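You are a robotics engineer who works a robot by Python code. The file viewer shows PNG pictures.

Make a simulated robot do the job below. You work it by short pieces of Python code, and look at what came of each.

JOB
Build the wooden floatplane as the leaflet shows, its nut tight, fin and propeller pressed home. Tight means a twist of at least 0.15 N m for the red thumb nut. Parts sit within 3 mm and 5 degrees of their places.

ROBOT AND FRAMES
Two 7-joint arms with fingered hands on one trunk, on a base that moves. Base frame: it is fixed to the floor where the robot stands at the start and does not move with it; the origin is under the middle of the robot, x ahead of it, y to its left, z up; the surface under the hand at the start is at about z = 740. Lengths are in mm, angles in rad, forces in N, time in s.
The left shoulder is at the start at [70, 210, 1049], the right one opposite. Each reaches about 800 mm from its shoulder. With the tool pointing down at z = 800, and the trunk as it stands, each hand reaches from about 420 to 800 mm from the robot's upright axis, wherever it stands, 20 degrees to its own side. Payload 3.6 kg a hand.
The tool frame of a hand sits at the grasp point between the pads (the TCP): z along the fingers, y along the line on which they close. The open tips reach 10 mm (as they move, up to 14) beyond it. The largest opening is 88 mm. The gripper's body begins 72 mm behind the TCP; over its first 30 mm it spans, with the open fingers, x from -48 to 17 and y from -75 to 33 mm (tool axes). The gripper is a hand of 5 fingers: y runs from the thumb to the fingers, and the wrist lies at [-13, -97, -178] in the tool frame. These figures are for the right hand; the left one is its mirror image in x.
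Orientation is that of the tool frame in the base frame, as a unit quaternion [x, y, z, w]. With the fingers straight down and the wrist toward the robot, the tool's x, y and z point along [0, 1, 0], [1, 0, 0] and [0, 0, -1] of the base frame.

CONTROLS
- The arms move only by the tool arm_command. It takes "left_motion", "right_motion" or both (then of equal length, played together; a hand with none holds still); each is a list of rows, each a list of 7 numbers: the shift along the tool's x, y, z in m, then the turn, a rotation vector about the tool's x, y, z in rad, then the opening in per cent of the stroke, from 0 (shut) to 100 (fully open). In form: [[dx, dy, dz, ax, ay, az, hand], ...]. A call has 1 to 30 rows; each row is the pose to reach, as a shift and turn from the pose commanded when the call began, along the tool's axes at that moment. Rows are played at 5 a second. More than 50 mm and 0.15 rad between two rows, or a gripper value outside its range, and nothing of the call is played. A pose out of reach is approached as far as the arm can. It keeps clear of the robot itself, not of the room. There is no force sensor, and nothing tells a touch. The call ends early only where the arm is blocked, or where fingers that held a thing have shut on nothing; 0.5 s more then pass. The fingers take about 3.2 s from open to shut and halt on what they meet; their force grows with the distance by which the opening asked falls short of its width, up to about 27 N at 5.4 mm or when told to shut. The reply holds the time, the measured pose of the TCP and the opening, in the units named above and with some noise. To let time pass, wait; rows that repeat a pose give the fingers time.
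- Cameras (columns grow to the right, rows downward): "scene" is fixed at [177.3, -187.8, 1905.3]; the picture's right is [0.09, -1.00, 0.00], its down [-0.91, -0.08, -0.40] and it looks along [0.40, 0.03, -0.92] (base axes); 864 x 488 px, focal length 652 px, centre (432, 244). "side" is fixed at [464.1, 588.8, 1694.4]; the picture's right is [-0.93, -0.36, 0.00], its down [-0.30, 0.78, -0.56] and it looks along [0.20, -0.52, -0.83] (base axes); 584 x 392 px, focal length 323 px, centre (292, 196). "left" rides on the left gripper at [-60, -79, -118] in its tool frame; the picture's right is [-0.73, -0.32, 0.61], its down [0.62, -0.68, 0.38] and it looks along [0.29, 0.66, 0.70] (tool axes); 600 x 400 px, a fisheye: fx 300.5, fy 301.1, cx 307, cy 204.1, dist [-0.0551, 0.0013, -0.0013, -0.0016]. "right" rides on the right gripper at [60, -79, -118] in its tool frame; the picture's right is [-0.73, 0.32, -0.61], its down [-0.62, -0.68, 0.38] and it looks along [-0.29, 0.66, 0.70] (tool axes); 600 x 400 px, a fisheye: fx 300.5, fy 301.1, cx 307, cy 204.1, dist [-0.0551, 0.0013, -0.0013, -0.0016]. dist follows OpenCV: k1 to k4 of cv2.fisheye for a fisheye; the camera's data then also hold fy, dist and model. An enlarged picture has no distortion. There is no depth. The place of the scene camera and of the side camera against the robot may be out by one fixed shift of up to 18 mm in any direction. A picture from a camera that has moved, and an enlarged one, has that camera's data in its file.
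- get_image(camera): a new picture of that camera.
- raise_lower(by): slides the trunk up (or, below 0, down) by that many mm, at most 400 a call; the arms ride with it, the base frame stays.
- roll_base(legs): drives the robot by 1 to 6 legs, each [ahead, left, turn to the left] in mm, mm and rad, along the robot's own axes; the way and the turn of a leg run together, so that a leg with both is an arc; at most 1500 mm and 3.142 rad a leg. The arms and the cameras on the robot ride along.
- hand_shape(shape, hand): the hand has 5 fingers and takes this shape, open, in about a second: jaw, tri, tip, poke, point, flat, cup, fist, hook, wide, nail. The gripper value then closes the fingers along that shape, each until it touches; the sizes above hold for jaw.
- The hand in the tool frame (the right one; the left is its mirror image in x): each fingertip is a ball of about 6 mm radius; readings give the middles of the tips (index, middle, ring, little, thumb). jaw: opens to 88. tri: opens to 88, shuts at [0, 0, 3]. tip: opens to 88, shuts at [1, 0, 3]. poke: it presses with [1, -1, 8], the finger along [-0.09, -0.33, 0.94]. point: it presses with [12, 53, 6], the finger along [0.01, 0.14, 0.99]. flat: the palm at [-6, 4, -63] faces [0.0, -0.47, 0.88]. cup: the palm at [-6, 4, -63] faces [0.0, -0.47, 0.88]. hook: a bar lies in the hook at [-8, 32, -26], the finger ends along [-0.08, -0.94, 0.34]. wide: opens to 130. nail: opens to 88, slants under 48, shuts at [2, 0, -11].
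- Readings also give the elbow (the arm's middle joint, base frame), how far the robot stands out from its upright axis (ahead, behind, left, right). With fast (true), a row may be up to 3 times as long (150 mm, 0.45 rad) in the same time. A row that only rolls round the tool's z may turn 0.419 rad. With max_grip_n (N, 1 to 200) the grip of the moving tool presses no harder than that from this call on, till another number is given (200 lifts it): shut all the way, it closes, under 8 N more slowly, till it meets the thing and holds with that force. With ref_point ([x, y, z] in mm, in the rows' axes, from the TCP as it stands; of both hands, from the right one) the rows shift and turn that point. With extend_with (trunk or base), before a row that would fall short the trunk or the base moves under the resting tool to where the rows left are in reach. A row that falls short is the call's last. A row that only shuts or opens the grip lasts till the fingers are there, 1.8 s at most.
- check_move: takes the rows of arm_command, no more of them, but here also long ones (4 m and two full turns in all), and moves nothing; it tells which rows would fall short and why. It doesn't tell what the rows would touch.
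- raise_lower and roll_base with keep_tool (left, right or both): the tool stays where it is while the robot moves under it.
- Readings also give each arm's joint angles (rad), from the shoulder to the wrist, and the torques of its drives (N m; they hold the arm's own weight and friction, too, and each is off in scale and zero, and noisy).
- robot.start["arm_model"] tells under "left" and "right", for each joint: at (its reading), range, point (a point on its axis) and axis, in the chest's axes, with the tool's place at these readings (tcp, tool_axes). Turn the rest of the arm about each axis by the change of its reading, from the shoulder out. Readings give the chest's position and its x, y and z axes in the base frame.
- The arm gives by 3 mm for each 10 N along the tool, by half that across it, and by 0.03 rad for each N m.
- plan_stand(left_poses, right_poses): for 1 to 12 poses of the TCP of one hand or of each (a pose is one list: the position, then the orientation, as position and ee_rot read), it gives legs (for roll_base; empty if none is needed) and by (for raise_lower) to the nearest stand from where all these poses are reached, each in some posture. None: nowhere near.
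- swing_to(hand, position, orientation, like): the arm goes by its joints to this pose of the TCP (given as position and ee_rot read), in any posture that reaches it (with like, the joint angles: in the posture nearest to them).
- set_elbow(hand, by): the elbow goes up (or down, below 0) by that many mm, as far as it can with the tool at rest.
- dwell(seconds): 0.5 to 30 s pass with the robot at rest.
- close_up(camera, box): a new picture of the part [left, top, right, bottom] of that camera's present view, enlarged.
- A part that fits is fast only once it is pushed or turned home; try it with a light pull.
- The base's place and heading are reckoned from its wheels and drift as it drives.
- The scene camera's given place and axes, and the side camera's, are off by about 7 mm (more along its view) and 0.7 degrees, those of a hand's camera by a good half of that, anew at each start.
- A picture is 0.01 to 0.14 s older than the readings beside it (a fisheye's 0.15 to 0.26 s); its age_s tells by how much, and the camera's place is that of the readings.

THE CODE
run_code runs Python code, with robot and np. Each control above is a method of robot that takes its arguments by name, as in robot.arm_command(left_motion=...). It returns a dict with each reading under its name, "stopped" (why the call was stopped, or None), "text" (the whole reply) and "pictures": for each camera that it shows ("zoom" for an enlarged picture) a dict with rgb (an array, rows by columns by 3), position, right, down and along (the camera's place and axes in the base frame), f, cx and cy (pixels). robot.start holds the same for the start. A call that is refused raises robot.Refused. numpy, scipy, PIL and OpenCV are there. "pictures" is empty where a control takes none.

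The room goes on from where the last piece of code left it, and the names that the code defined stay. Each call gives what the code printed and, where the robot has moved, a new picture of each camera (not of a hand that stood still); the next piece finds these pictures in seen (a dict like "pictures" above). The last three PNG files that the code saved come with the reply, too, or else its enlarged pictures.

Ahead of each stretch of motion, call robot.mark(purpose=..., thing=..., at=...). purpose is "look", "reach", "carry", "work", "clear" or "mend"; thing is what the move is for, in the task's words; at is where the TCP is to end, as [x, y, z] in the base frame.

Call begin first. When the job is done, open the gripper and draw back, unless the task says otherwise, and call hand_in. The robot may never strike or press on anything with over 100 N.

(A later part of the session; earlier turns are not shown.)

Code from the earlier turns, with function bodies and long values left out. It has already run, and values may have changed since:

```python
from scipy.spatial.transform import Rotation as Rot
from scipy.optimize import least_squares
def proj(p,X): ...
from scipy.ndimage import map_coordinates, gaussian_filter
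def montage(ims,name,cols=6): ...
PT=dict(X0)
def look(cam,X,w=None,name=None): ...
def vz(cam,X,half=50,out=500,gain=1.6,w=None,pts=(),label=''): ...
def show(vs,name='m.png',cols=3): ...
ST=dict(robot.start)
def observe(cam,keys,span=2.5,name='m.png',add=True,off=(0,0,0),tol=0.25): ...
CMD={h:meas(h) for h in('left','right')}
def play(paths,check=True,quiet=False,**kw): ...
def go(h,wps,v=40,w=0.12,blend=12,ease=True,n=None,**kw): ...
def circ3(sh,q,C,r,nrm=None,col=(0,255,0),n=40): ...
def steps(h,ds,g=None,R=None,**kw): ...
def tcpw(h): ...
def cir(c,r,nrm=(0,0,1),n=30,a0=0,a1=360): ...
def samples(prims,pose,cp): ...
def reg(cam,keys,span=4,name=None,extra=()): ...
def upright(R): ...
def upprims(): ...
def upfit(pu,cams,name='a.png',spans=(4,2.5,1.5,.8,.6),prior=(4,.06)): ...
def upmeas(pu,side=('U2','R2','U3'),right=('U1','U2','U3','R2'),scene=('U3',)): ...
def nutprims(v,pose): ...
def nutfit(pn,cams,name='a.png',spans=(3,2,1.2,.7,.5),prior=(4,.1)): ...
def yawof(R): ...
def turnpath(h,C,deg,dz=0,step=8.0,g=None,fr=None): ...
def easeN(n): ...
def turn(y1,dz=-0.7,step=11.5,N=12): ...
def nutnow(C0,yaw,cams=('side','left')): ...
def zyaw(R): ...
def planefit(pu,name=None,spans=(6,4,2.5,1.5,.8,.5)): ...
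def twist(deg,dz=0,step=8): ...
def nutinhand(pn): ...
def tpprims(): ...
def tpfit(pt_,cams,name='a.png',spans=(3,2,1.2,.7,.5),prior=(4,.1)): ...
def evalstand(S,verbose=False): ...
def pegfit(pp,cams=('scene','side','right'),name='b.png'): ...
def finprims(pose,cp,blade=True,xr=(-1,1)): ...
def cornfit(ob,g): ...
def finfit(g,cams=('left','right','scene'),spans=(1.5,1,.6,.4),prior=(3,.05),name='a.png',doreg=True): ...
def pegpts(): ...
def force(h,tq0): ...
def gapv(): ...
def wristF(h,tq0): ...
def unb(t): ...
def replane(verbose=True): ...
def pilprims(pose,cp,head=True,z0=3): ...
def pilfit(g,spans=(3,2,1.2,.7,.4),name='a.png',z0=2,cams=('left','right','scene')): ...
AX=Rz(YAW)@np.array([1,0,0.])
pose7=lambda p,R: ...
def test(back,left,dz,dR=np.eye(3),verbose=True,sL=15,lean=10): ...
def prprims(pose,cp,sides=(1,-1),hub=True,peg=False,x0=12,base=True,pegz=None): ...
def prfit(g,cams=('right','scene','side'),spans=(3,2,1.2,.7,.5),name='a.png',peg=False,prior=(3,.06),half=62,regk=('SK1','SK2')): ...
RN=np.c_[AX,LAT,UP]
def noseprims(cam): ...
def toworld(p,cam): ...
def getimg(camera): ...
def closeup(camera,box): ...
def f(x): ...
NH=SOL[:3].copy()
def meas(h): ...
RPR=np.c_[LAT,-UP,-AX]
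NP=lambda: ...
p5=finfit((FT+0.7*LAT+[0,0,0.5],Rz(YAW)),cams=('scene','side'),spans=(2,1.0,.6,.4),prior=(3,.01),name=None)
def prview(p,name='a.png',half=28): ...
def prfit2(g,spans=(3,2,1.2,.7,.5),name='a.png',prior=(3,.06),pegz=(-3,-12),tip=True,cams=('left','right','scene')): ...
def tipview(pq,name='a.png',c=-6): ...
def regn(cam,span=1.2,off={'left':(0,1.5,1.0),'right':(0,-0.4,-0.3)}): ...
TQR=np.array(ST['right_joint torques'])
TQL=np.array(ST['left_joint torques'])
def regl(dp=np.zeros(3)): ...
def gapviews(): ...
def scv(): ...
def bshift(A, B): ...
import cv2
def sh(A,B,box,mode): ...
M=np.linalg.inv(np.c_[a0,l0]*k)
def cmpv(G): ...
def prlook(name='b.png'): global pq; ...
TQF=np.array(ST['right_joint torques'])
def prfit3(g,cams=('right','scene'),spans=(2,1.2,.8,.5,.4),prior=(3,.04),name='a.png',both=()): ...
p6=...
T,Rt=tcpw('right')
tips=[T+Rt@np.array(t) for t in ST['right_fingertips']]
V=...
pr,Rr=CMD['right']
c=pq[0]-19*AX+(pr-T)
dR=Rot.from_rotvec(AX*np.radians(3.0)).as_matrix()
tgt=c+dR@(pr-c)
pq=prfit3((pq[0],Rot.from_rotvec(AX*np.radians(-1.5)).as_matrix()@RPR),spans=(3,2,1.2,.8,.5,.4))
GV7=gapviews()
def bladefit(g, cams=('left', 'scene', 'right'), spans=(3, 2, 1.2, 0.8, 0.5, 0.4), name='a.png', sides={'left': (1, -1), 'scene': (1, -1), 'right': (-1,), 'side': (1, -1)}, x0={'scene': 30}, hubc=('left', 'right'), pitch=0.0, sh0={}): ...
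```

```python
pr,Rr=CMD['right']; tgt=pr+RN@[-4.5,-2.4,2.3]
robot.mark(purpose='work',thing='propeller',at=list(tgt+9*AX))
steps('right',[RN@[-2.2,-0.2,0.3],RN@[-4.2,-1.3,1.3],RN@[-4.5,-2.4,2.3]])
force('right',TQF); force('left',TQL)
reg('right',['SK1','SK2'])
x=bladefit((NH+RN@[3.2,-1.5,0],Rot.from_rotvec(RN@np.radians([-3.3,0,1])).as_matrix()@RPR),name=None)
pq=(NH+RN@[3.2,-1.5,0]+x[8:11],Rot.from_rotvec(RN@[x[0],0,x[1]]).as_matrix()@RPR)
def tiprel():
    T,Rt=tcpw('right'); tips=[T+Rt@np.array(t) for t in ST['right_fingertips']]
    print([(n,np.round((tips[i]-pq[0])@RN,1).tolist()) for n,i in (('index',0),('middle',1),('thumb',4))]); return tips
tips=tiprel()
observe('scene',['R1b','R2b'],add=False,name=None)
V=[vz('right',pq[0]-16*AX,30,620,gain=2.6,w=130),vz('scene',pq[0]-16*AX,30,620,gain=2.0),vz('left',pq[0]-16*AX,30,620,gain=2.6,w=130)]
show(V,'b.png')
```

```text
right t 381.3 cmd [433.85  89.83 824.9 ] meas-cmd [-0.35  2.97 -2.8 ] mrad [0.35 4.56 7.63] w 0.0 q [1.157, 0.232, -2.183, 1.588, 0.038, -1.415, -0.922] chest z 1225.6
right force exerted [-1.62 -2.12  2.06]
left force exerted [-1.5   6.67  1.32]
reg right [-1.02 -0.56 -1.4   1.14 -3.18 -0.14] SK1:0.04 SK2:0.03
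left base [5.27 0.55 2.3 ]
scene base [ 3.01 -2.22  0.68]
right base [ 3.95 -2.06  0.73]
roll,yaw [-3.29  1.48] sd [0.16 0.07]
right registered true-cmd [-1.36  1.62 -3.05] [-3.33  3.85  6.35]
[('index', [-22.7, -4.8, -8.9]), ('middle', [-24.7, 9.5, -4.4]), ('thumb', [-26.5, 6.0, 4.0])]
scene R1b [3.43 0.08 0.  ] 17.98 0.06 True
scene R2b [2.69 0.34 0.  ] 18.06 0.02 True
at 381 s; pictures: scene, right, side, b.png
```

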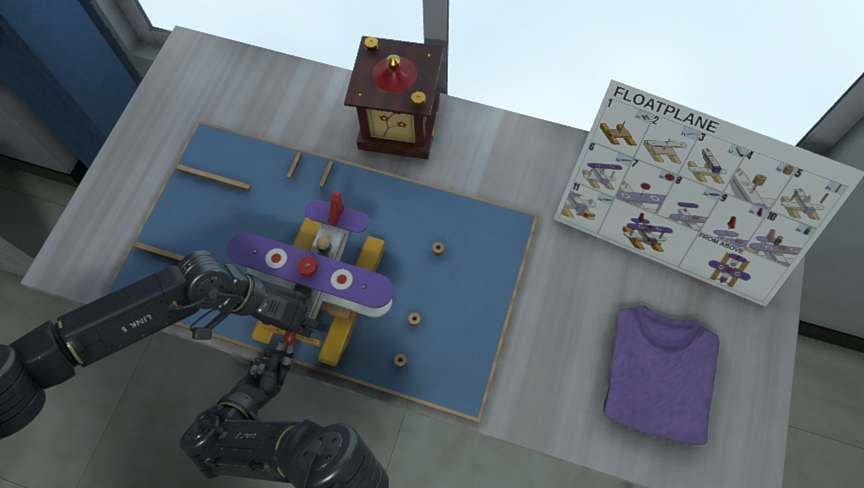

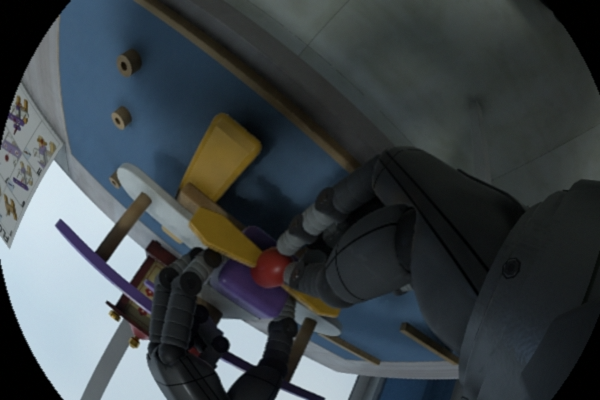

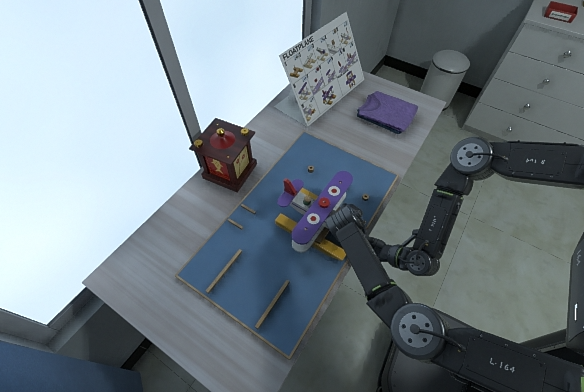

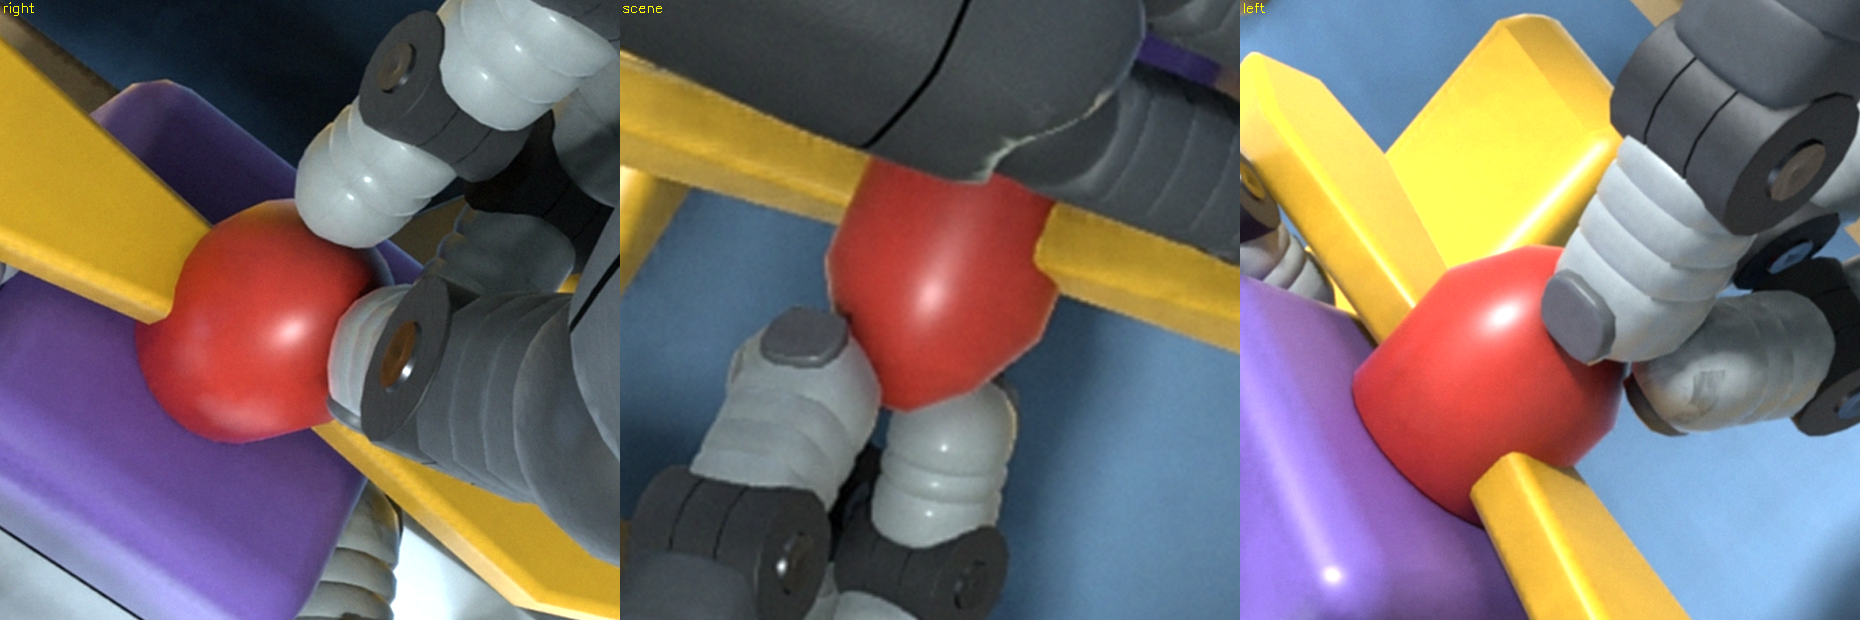

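```python
force('right',TQR)
GV8=gapviews()
pr,Rr=CMD['right']; pl,Rl=CMD['left']; PRESS1={'right':pr.copy(),'left':pl.copy()}
play({'right':[(pr+RN@[6,-0.6,2.6]*d,Rr,0) for d in (.35,.7,1)],'left':[(pl+RN@[-7,0,-1.5]*d,Rl,0) for d in (.35,.7,1)]})
force('right',TQR); force('left',TQL)
GV9=gapviews(); show(GV8[:3]+GV9[:3],'a.png')
observe('scene',['R1b','R2b'],add=False,name=None)
reg('right',['SK1','SK2']); tips=tiprel()
V=[vz('right',pq[0]-16*AX,30,620,gain=2.6,w=130),vz('scene',pq[0]-16*AX,30,620,gain=2.0),vz('left',pq[0]-16*AX,30,620,gain=2.6,w=130)]
show(V,'b.png')
```

```text
right force exerted [ 0.66 -5.08  3.48]
right t 382.4 cmd [439.51  87.75 827.5 ] meas-cmd [-4.51  4.35 -4.8 ] mrad [ 1.06 10.52  9.56] w 0.0 q [1.161, 0.237, -2.183, 1.593, 0.04, -1.41, -0.925] chest z 1225.6
left t 382.4 cmd [465.63  81.27 829.59] meas-cmd [ 4.07 -2.27  3.51] mrad [-7.05 -4.25  4.85] w 34.7 q [1.038, 0.082, -1.299, 0.902, -1.62, 0.906, 1.979] chest z 1225.6
right force exerted [15.54 -9.25  5.72]
left force exerted [-14.26   7.84  -2.58]
scene R1b [ 3.59 -0.71  0.  ] 17.78 0.09 True
scene R2b [ 2.88 -0.11  0.  ] 18.06 0.02 True
reg right [-0.62 -0.63 -1.4   0.86 -2.71 -0.06] SK1:0.05 SK2:0.06
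right registered true-cmd [-7.24  2.95 -5.01] [-0.47  7.72  9.71]
[('index', [-23.4, -5.9, -4.8]), ('middle', [-25.4, 9.5, -2.2]), ('thumb', [-26.5, 5.2, 4.6])]
at 382 s; pictures: scene, left, side, a.png, b.png
```

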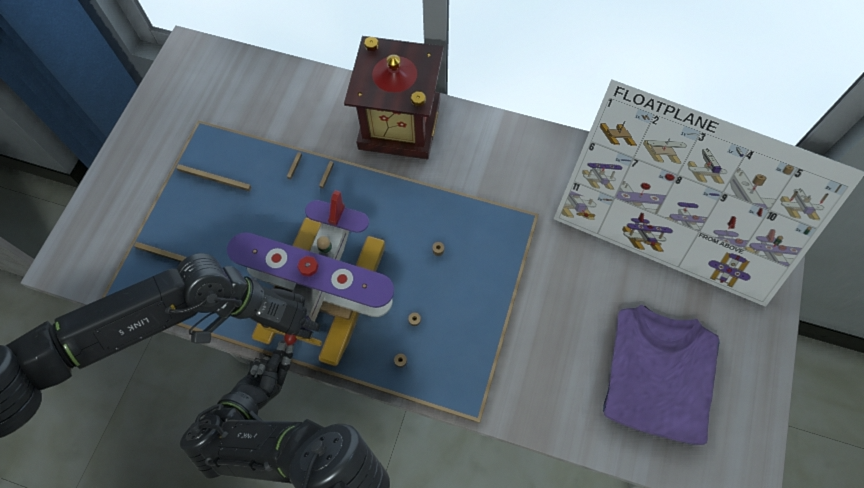

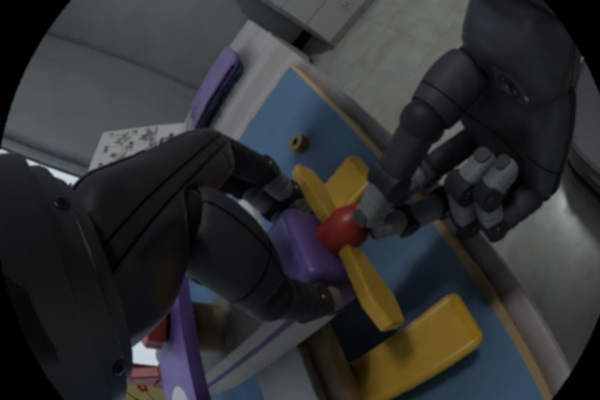

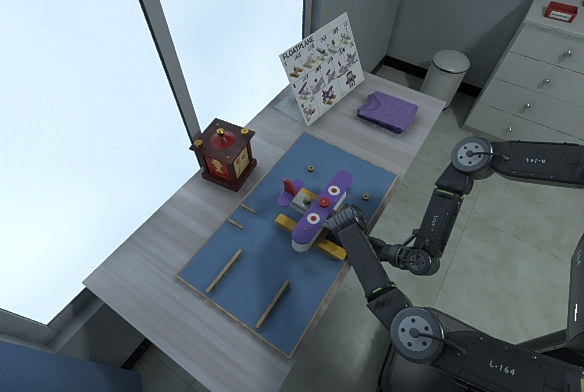

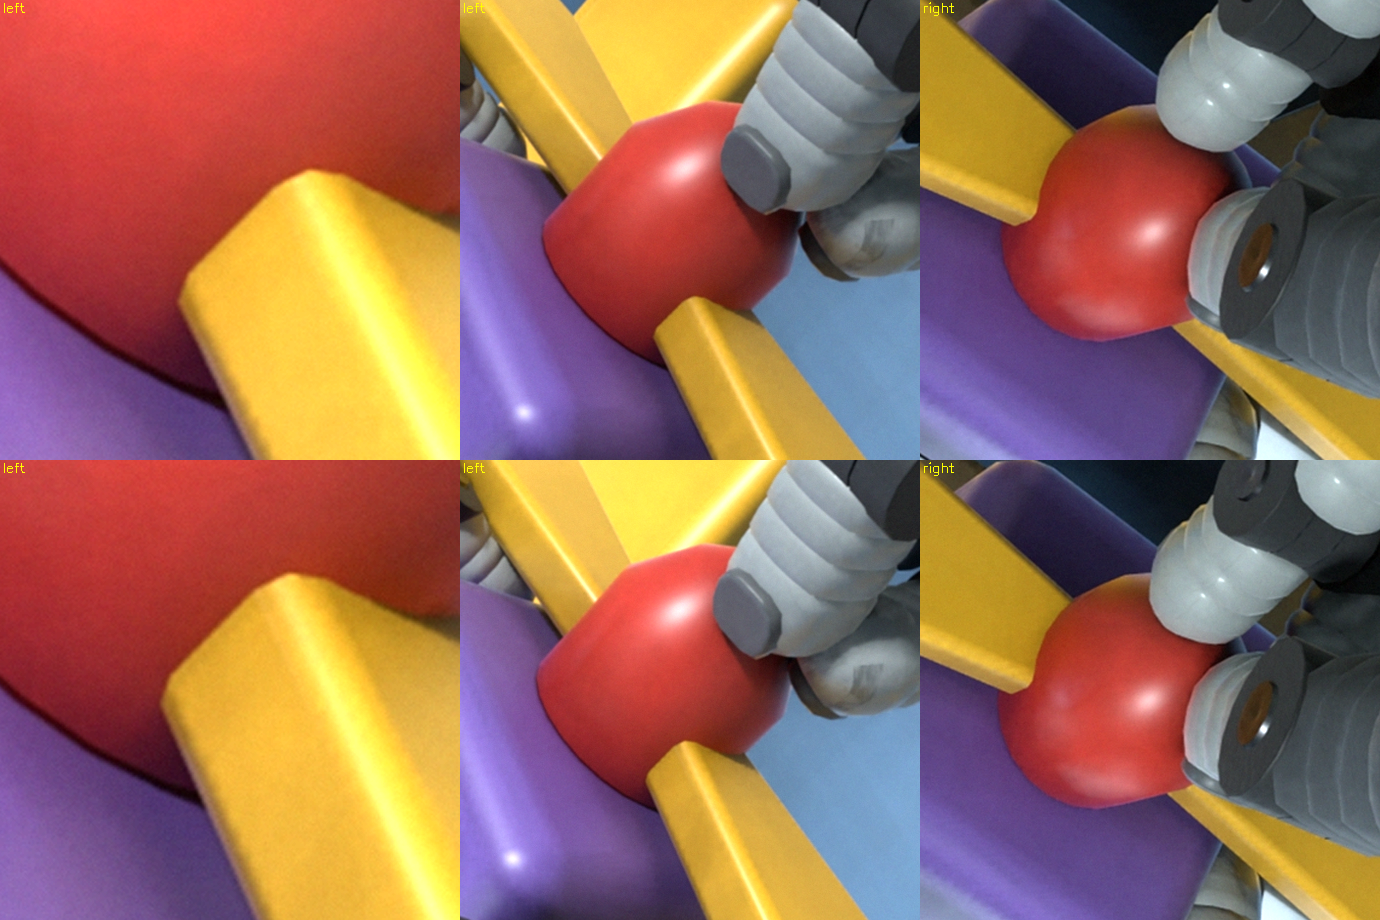

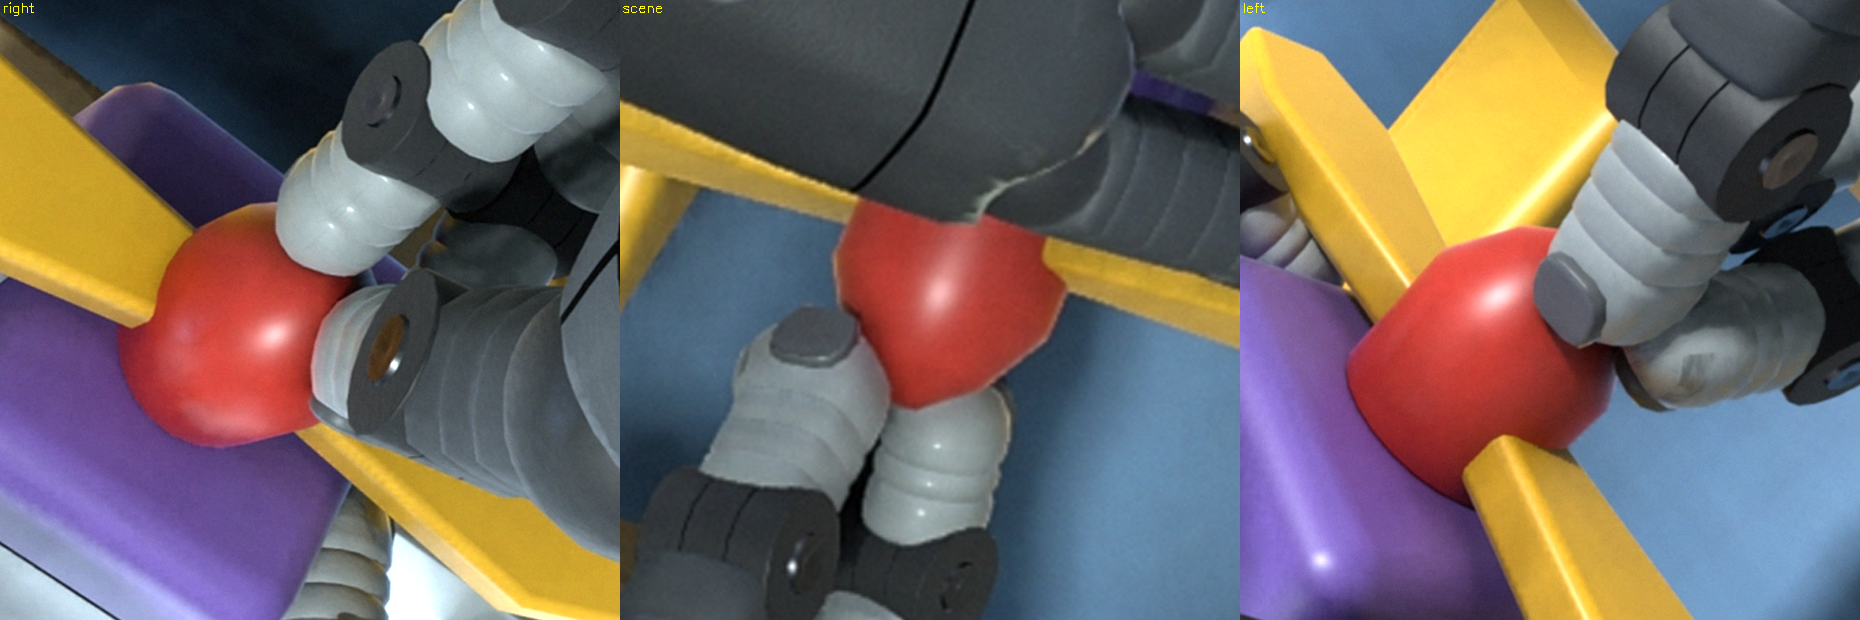

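```python
pr,Rr=CMD['right']; pl,Rl=CMD['left']
tr=PRESS1['right']+RN@[0,0.6,-1.6]; tl=PRESS1['left']+RN@[0.3,0,-0.2]
robot.mark(purpose='work',thing='propeller',at=list(NH+RN@[-7.2,0.8,-0.7]))
play({'right':[(pr+(tr-pr)*d,Rr,g_) for d,g_ in ((.4,0),(.8,0),(1,8),(1,18))]+[(tr+AX*d,Rr,g_) for d,g_ in ((1.5,27),(4,34),(6.5,34))],
      'left':[(pl+(tl-pl)*d,Rl,0) for d in (.4,.8,1)]})
force('right',TQR); force('left',TQL)
observe('scene',['R1b','R2b'],add=False,name=None,off=(3,0,0))
reg('right',['SK1','SK2'])
x=bladefit((NH+RN@[3.2,-1.5,0],Rot.from_rotvec(RN@np.radians([-3.3,0,1])).as_matrix()@RPR),name=None)
pq=(NH+RN@[3.2,-1.5,0]+x[8:11],Rot.from_rotvec(RN@[x[0],0,x[1]]).as_matrix()@RPR)
tips=tiprel()
V=[vz('right',pq[0]-10*AX,30,620,gain=2.6,w=130),vz('scene',pq[0]-10*AX,30,620,gain=2.0),vz('left',pq[0]-10*AX,30,620,gain=2.6,w=130)]
show(V,'b.png')
```

```text
right t 384.6 cmd [440.3   88.79 823.3 ] meas-cmd [ 2.    0.41 -2.2 ] mrad [-1.7   2.82  3.59] w 30.1 q [1.159, 0.236, -2.178, 1.562, 0.04, -1.391, -0.927] chest z 1224.0
left t 384.6 cmd [472.7   79.44 830.89] meas-cmd [-0.8  -0.34  2.11] mrad [-1.82  1.11 -0.8 ] w 35.0 q [1.044, 0.059, -1.29, 0.85, -1.6, 0.922, 1.939] chest z 1224.0
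right force exerted [ 0.1   0.69 -0.2 ]
left force exerted [0.2  1.56 0.96]
scene R1b [ 4.17 -0.83  0.  ] 18.06 0.02 True
scene R2b [ 2.48 -0.41  0.  ] 18.07 0.02 True
reg right [-1.02  0.02 -2.87  0.22 -1.12 -2.41] SK1:0.18 SK2:0.27
left base [4.69 0.96 0.65]
scene base [ 3.64 -2.53  0.49]
right base [ 4.76 -2.09 -0.45]
roll,yaw [-3.24  1.14] sd [0.16 0.07]
right registered true-cmd [-1.74 -1.16 -1.05] [-3.61  0.02  4.9 ]
[('index', [-16.7, -7.0, -22.2]), ('middle', [-16.6, 8.0, -21.9]), ('thumb', [-21.7, 0.8, 19.5])]
at 385 s; pictures: scene, right, left, side, b.png
```

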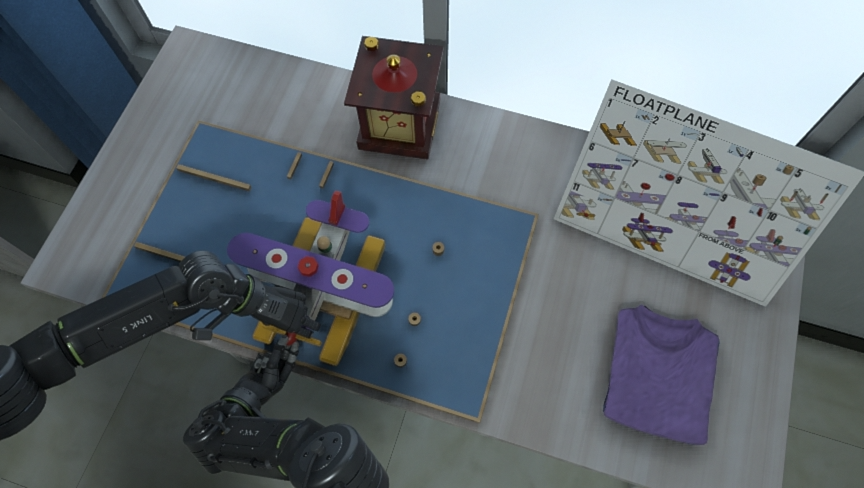

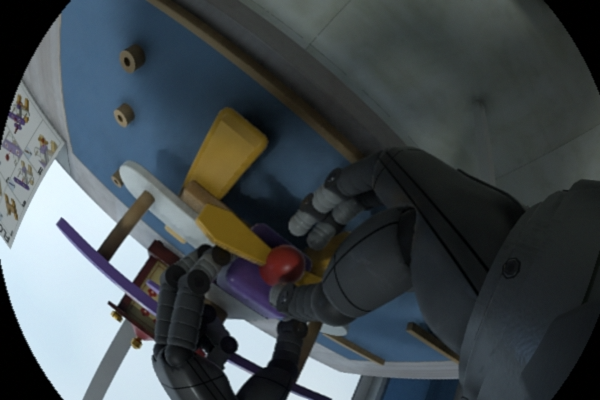

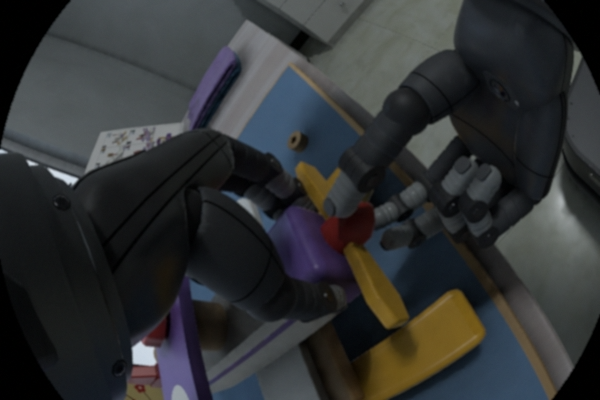

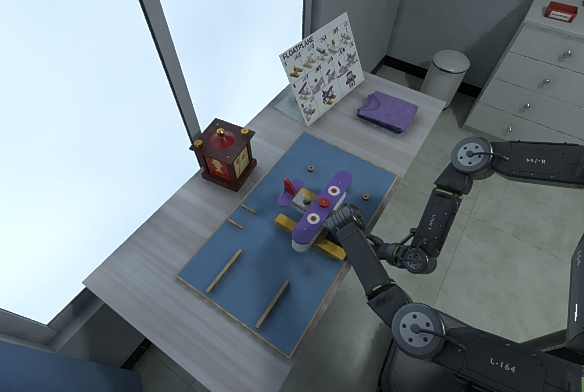

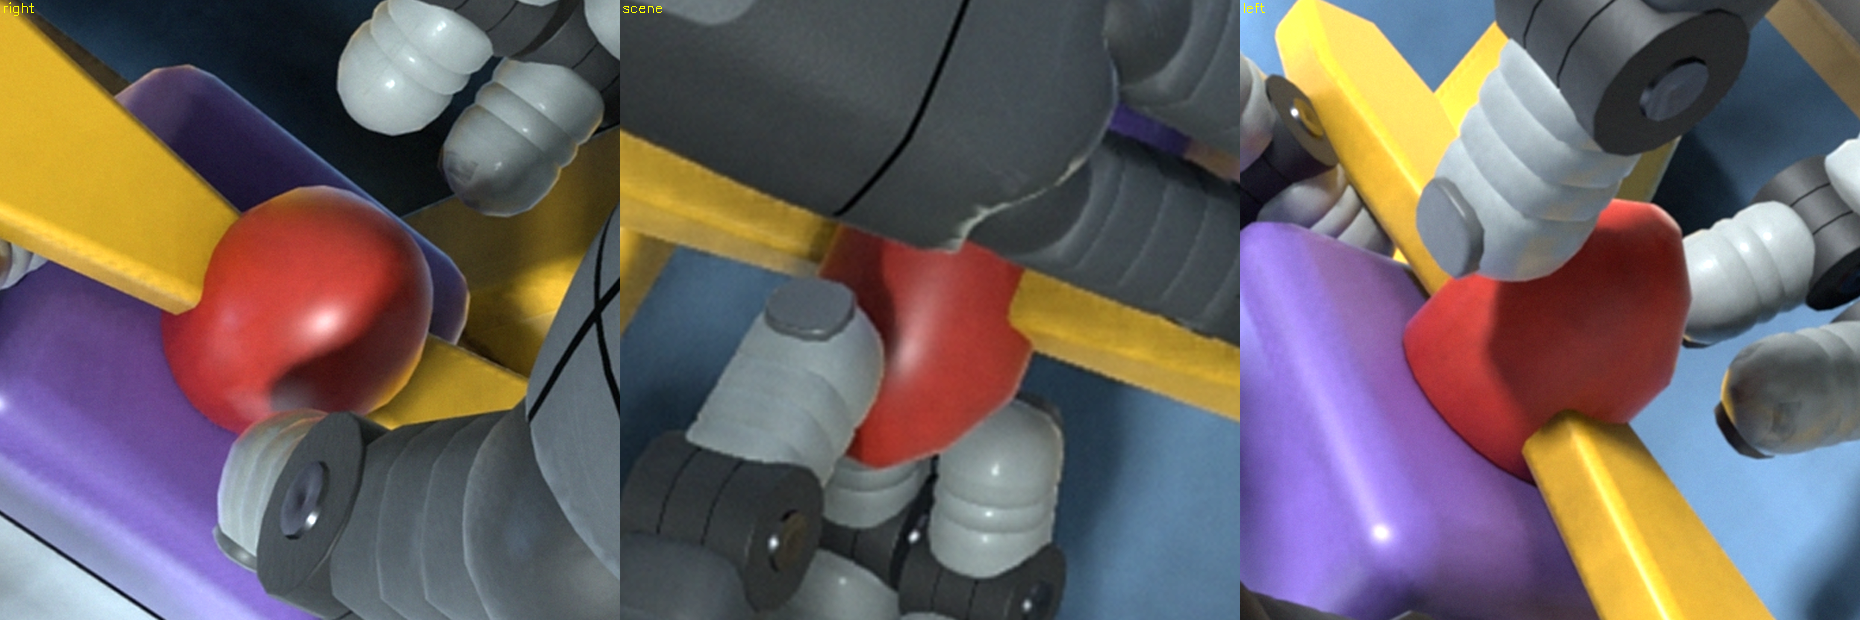

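```python
pr,Rr=CMD['right']; tgt=pr+RN@[7.5,-0.3,1.0]
play({'right':[(pr+(tgt-pr)*d,Rr,34) for d in (.35,.75,1)]+[(tgt,Rr,0)]},max_grip_n=8)
force('right',TQR); force('left',TQL)
reg('right',['SK1','SK2']); tips=tiprel()
GA=gapviews(); show(GA,'a.png')
observe('scene',['R1b','R2b'],add=False,name=None,off=(3,0,0))
```

```text
right t 387.3 cmd [447.48  86.62 824.3 ] meas-cmd [ 1.02  1.38 -0.8 ] mrad [-2.07  0.86  5.58] w 16.5 q [1.166, 0.237, -2.173, 1.548, 0.047, -1.372, -0.935] chest z 1224.0
right force exerted [-1.07  0.8   0.52]
left force exerted [0.28 1.39 1.44]
reg right [-0.66 -0.31 -1.61  0.23 -3.15 -0.54] SK1:0.08 SK2:0.08
right registered true-cmd [-0.71 -1.61 -1.2 ] [-3.91  0.99  3.26]
[('index', [-8.9, -8.0, -13.2]), ('middle', [-8.3, 8.5, -10.5]), ('thumb', [-12.1, 1.4, 15.1])]
scene R1b [ 4.15 -0.81  0.  ] 18.06 0.02 True
scene R2b [ 2.47 -0.39  0.  ] 18.07 0.0 True
at 387 s; pictures: scene, right, side, a.png
```

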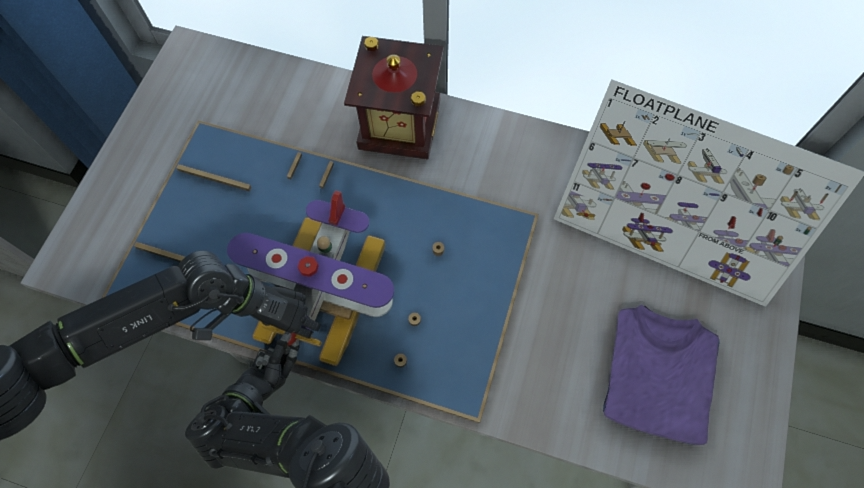

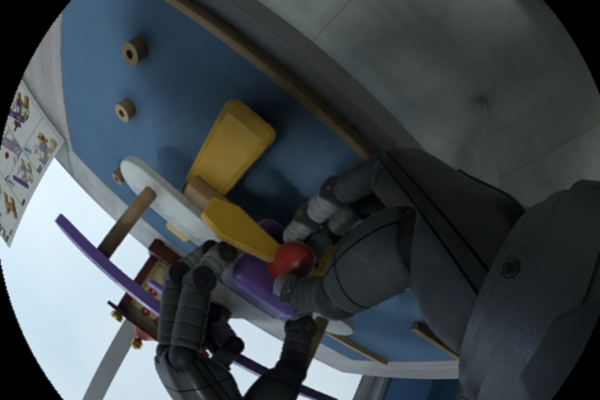

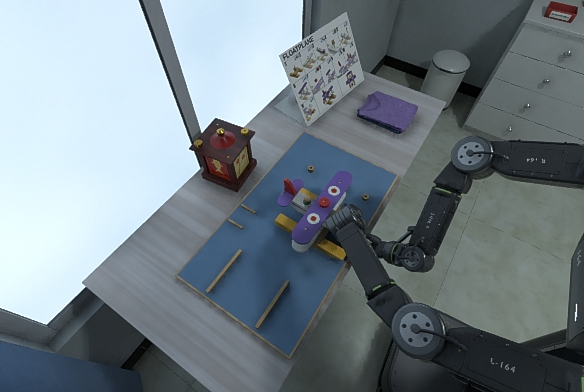

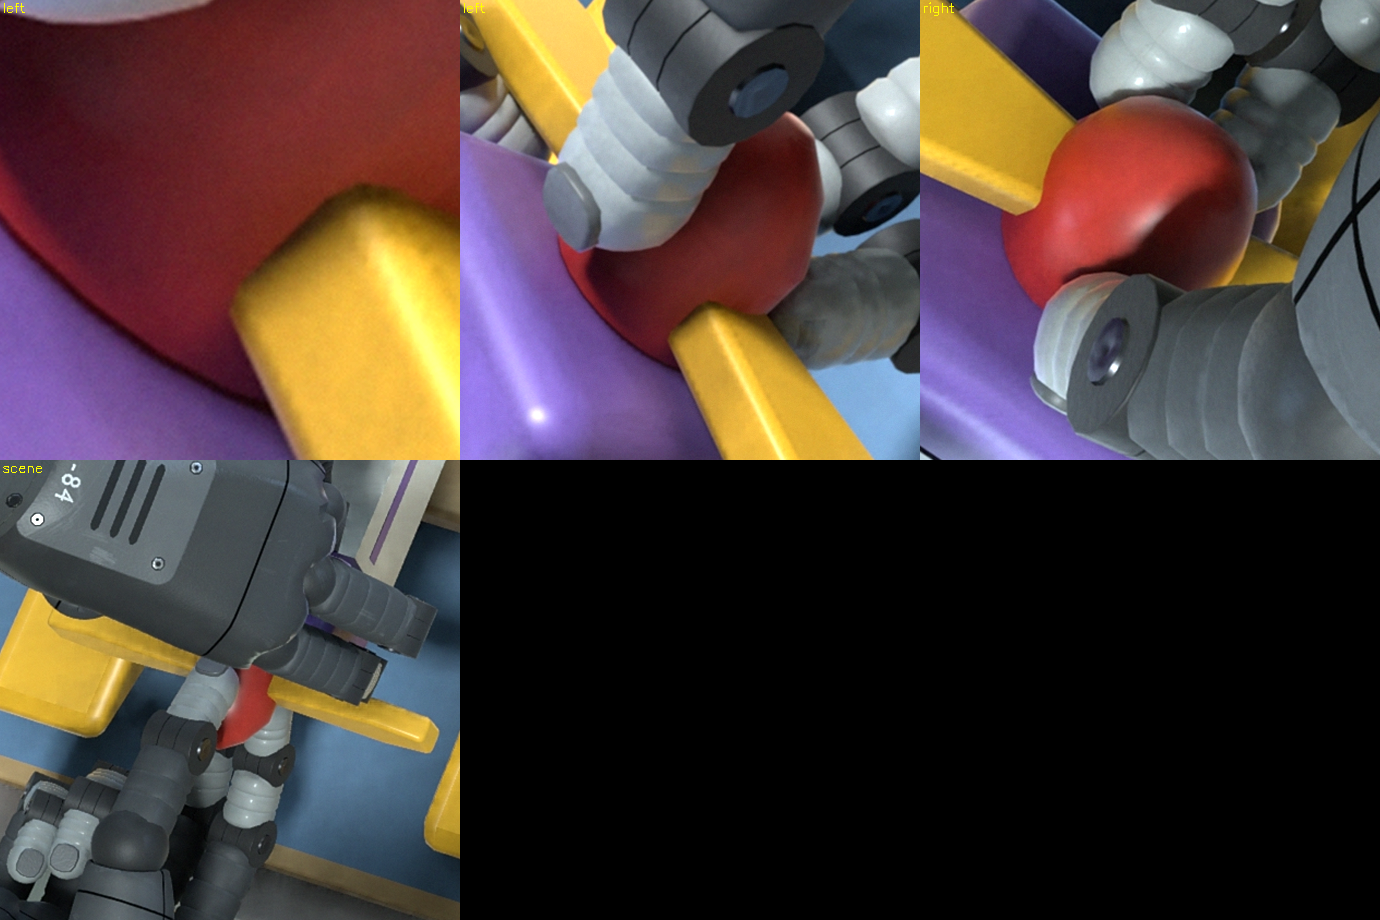

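```python
steps('right',[RN@[-0.6,0,0],RN@[-1.2,0,-0.1]])
force('right',TQR); force('left',TQL)
GB=gapviews(); show(GB,'a.png')
print('hand',M@sh(GA[3],GB[3],(0,360,100,445),0),'thumb joint',M@sh(GA[3],GB[3],(140,250,220,320),0),'index joint',M@sh(GA[3],GB[3],(228,280,292,370),0),'blade',M@sh(GA[3],GB[3],(350,245,442,300),1))
observe('scene',['R1b','R2b'],add=False,name=None,off=(3,0,0))
```

```text
right t 387.9 cmd [446.32  86.92 824.2 ] meas-cmd [ 1.98  1.18 -0.8 ] mrad [-0.8   1.63  2.52] w 16.5 q [1.164, 0.236, -2.173, 1.548, 0.045, -1.372, -0.935] chest z 1224.0
right force exerted [-2.63  1.23 -0.11]
left force exerted [1.28 0.89 0.64]
hand [-3.04 -0.02] thumb joint [-0.04 -0.01] index joint [-0.02 -0.07] blade [0.   0.02]
scene R1b [ 4.15 -0.81  0.  ] 18.06 0.02 True
scene R2b [ 2.47 -0.39  0.  ] 18.07 0.02 True
at 388 s; pictures: scene, side, a.png
```

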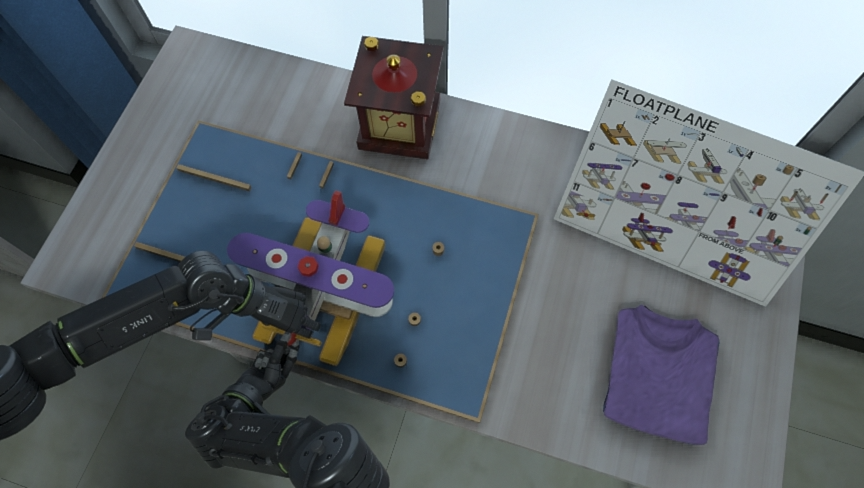

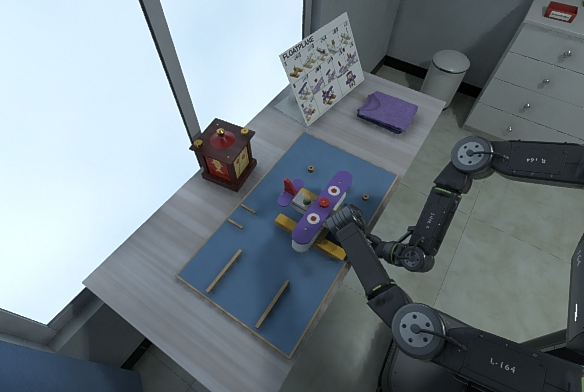

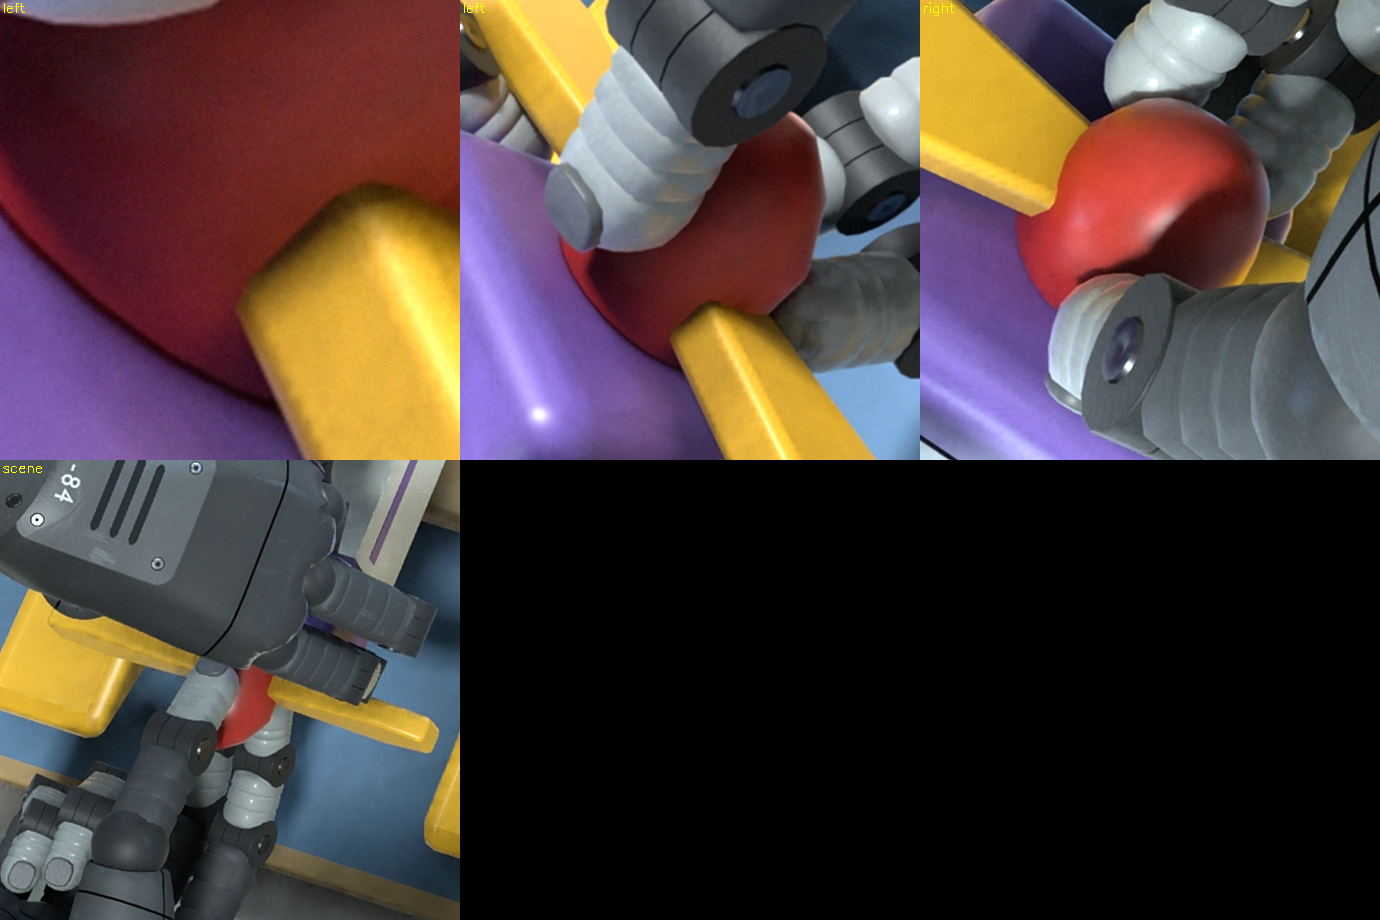

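```python
steps('right',[RN@[-0.7,0,0]])
force('right',TQR); force('left',TQL)
GC=gapviews(); show(GC[:3],'a.png')
print('thumb joint',M@sh(GA[3],GC[3],(140,250,220,320),0),'index joint',M@sh(GA[3],GC[3],(228,280,292,370),0),'blade',M@sh(GA[3],GC[3],(350,245,442,300),1))
observe('scene',['R1b','R2b'],add=False,name=None,off=(3,0,0))
```

```text
right t 388.5 cmd [445.64  87.09 824.2 ] meas-cmd [ 2.66  0.01 -0.1 ] mrad [-2.88  1.92  4.4 ] w 15.5 q [1.164, 0.237, -2.173, 1.552, 0.045, -1.375, -0.934] chest z 1223.9
right force exerted [-5.29  1.39  0.65]
left force exerted [2.17 1.36 1.09]
thumb joint [-1.2   0.06] index joint [-0.96  0.09] blade [-0.05 -0.1 ]
scene R1b [ 4.12 -0.8   0.  ] 18.06 0.0 True
scene R2b [ 2.45 -0.38  0.  ] 18.07 0.0 True
at 389 s; pictures: scene, side, a.png
```

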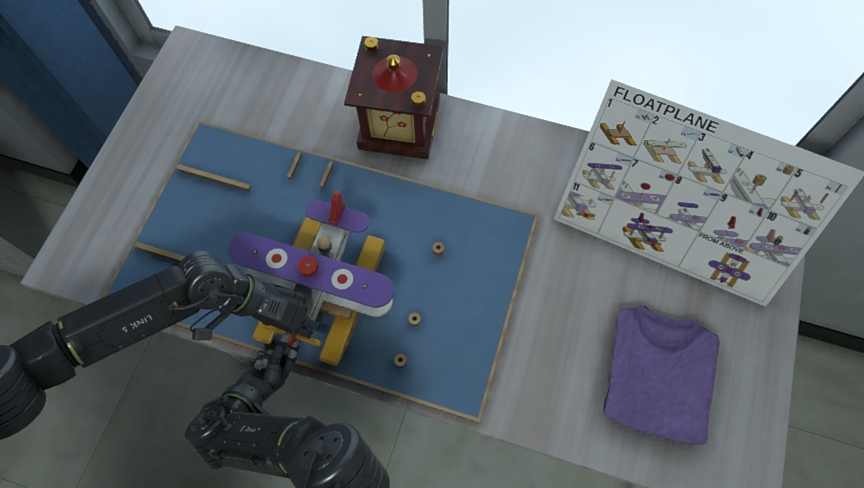

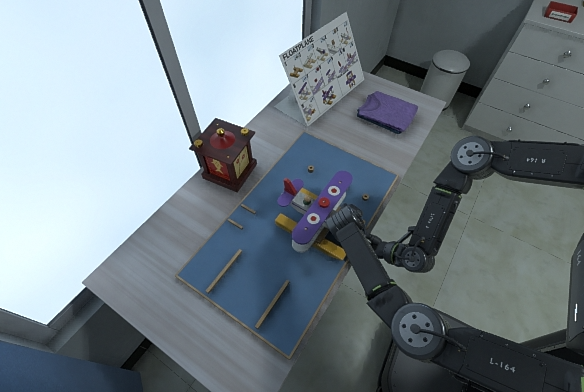

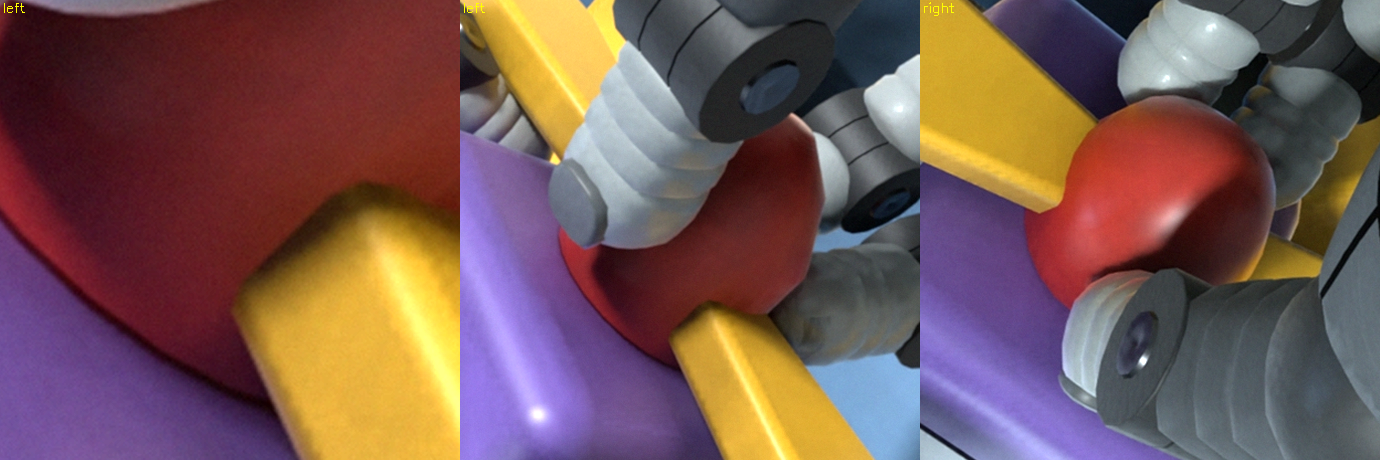

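```python
p7=finfit((p6[0]+RN@[1.8,0,0],p6[1]),cams=('scene','side'),spans=(3,2,1.2,.7,.4),doreg=False,name=None)
print('fin',p7[0],(p7[0]-p5[0])@RN, np.degrees(RN.T@Rot.from_matrix(p7[1]@p5[1].T).as_rotvec()))
R1=PT['R1b']+[4.12,-.8,0]; R2=PT['R2b']+[2.45,-.38,0]; CW=(R1+R2)/2; d=R2-R1; yw=np.degrees(np.arctan2(d[1],d[0]))-90; print('wing centre',CW,'yaw',yw)
HB=NH+RN@[3.9,-2.35,0]; d=p7[0]-HB; print('fuselage yaw',np.degrees(np.arctan2(d[1],d[0])))
RW=Rot.from_euler('z',yw,degrees=True).as_matrix()
print('fin in wing frame',(p7[0]-CW)@RW,'hub',(HB-CW)@RW)
def ortho(cam,c,z,half=(60,45),res=6,gain=1.8):
    X0=np.r_[(CW+RW@[c[0],c[1],0])[:2],z]; v=look(cam,X0)
    a=np.arange(-half[0],half[0],1/res); b=np.arange(-half[1],half[1],1/res); L,A=np.meshgrid(-a,-b)
    X=X0+A.reshape(-1,1)*RW[:,0]+L.reshape(-1,1)*RW[:,1]; uv=(proj(v,X)-.5).reshape(*L.shape,2).astype(np.float32)
    im=np.clip(cv2.remap(v['rgb'],uv[...,0],uv[...,1],cv2.INTER_CUBIC)*gain,0,255).astype(np.uint8)
    for l in range(-200,201,10):
        u=int((c[1]+half[0]-l)*res)
        if 0<=u<im.shape[1]:
            im[::8,u]=(0,255,0); cv2.putText(im,str(l),(u+2,12),0,.4,(255,255,255),1)
    for s in range(-200,201,10):
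        u=int((c[0]+half[1]-s)*res)
        if 0<=u<im.shape[0]:
            im[u,::8]=(0,255,0); cv2.putText(im,str(s),(2,u-2),0,.4,(255,255,255),1)
    return im
montage([ortho('scene',c,779.5,(40,40),8) for c in ((85,55),(85,-55),(-95,55),(-95,-55))],'a.png',2)
```

```text
efit [670.79  31.02 852.81] ypr [-14.15  -0.27  -1.23] sd [0.09 0.06 0.09] [0.44 0.44 0.2 ] scene:126/0.06 side:132/0.12
fin [670.79  31.02 852.81] [3.48 2.58 0.18] [-0.94 -0.21  0.96]
wing centre [553.5   58.05 882.16] yaw -13.572517314075839
fuselage yaw -13.222714741426998
fin in wing frame [120.36   1.25 -29.35] hub [-97.93  -0.09 -58.27]
at 389 s; pictures: a.png
```

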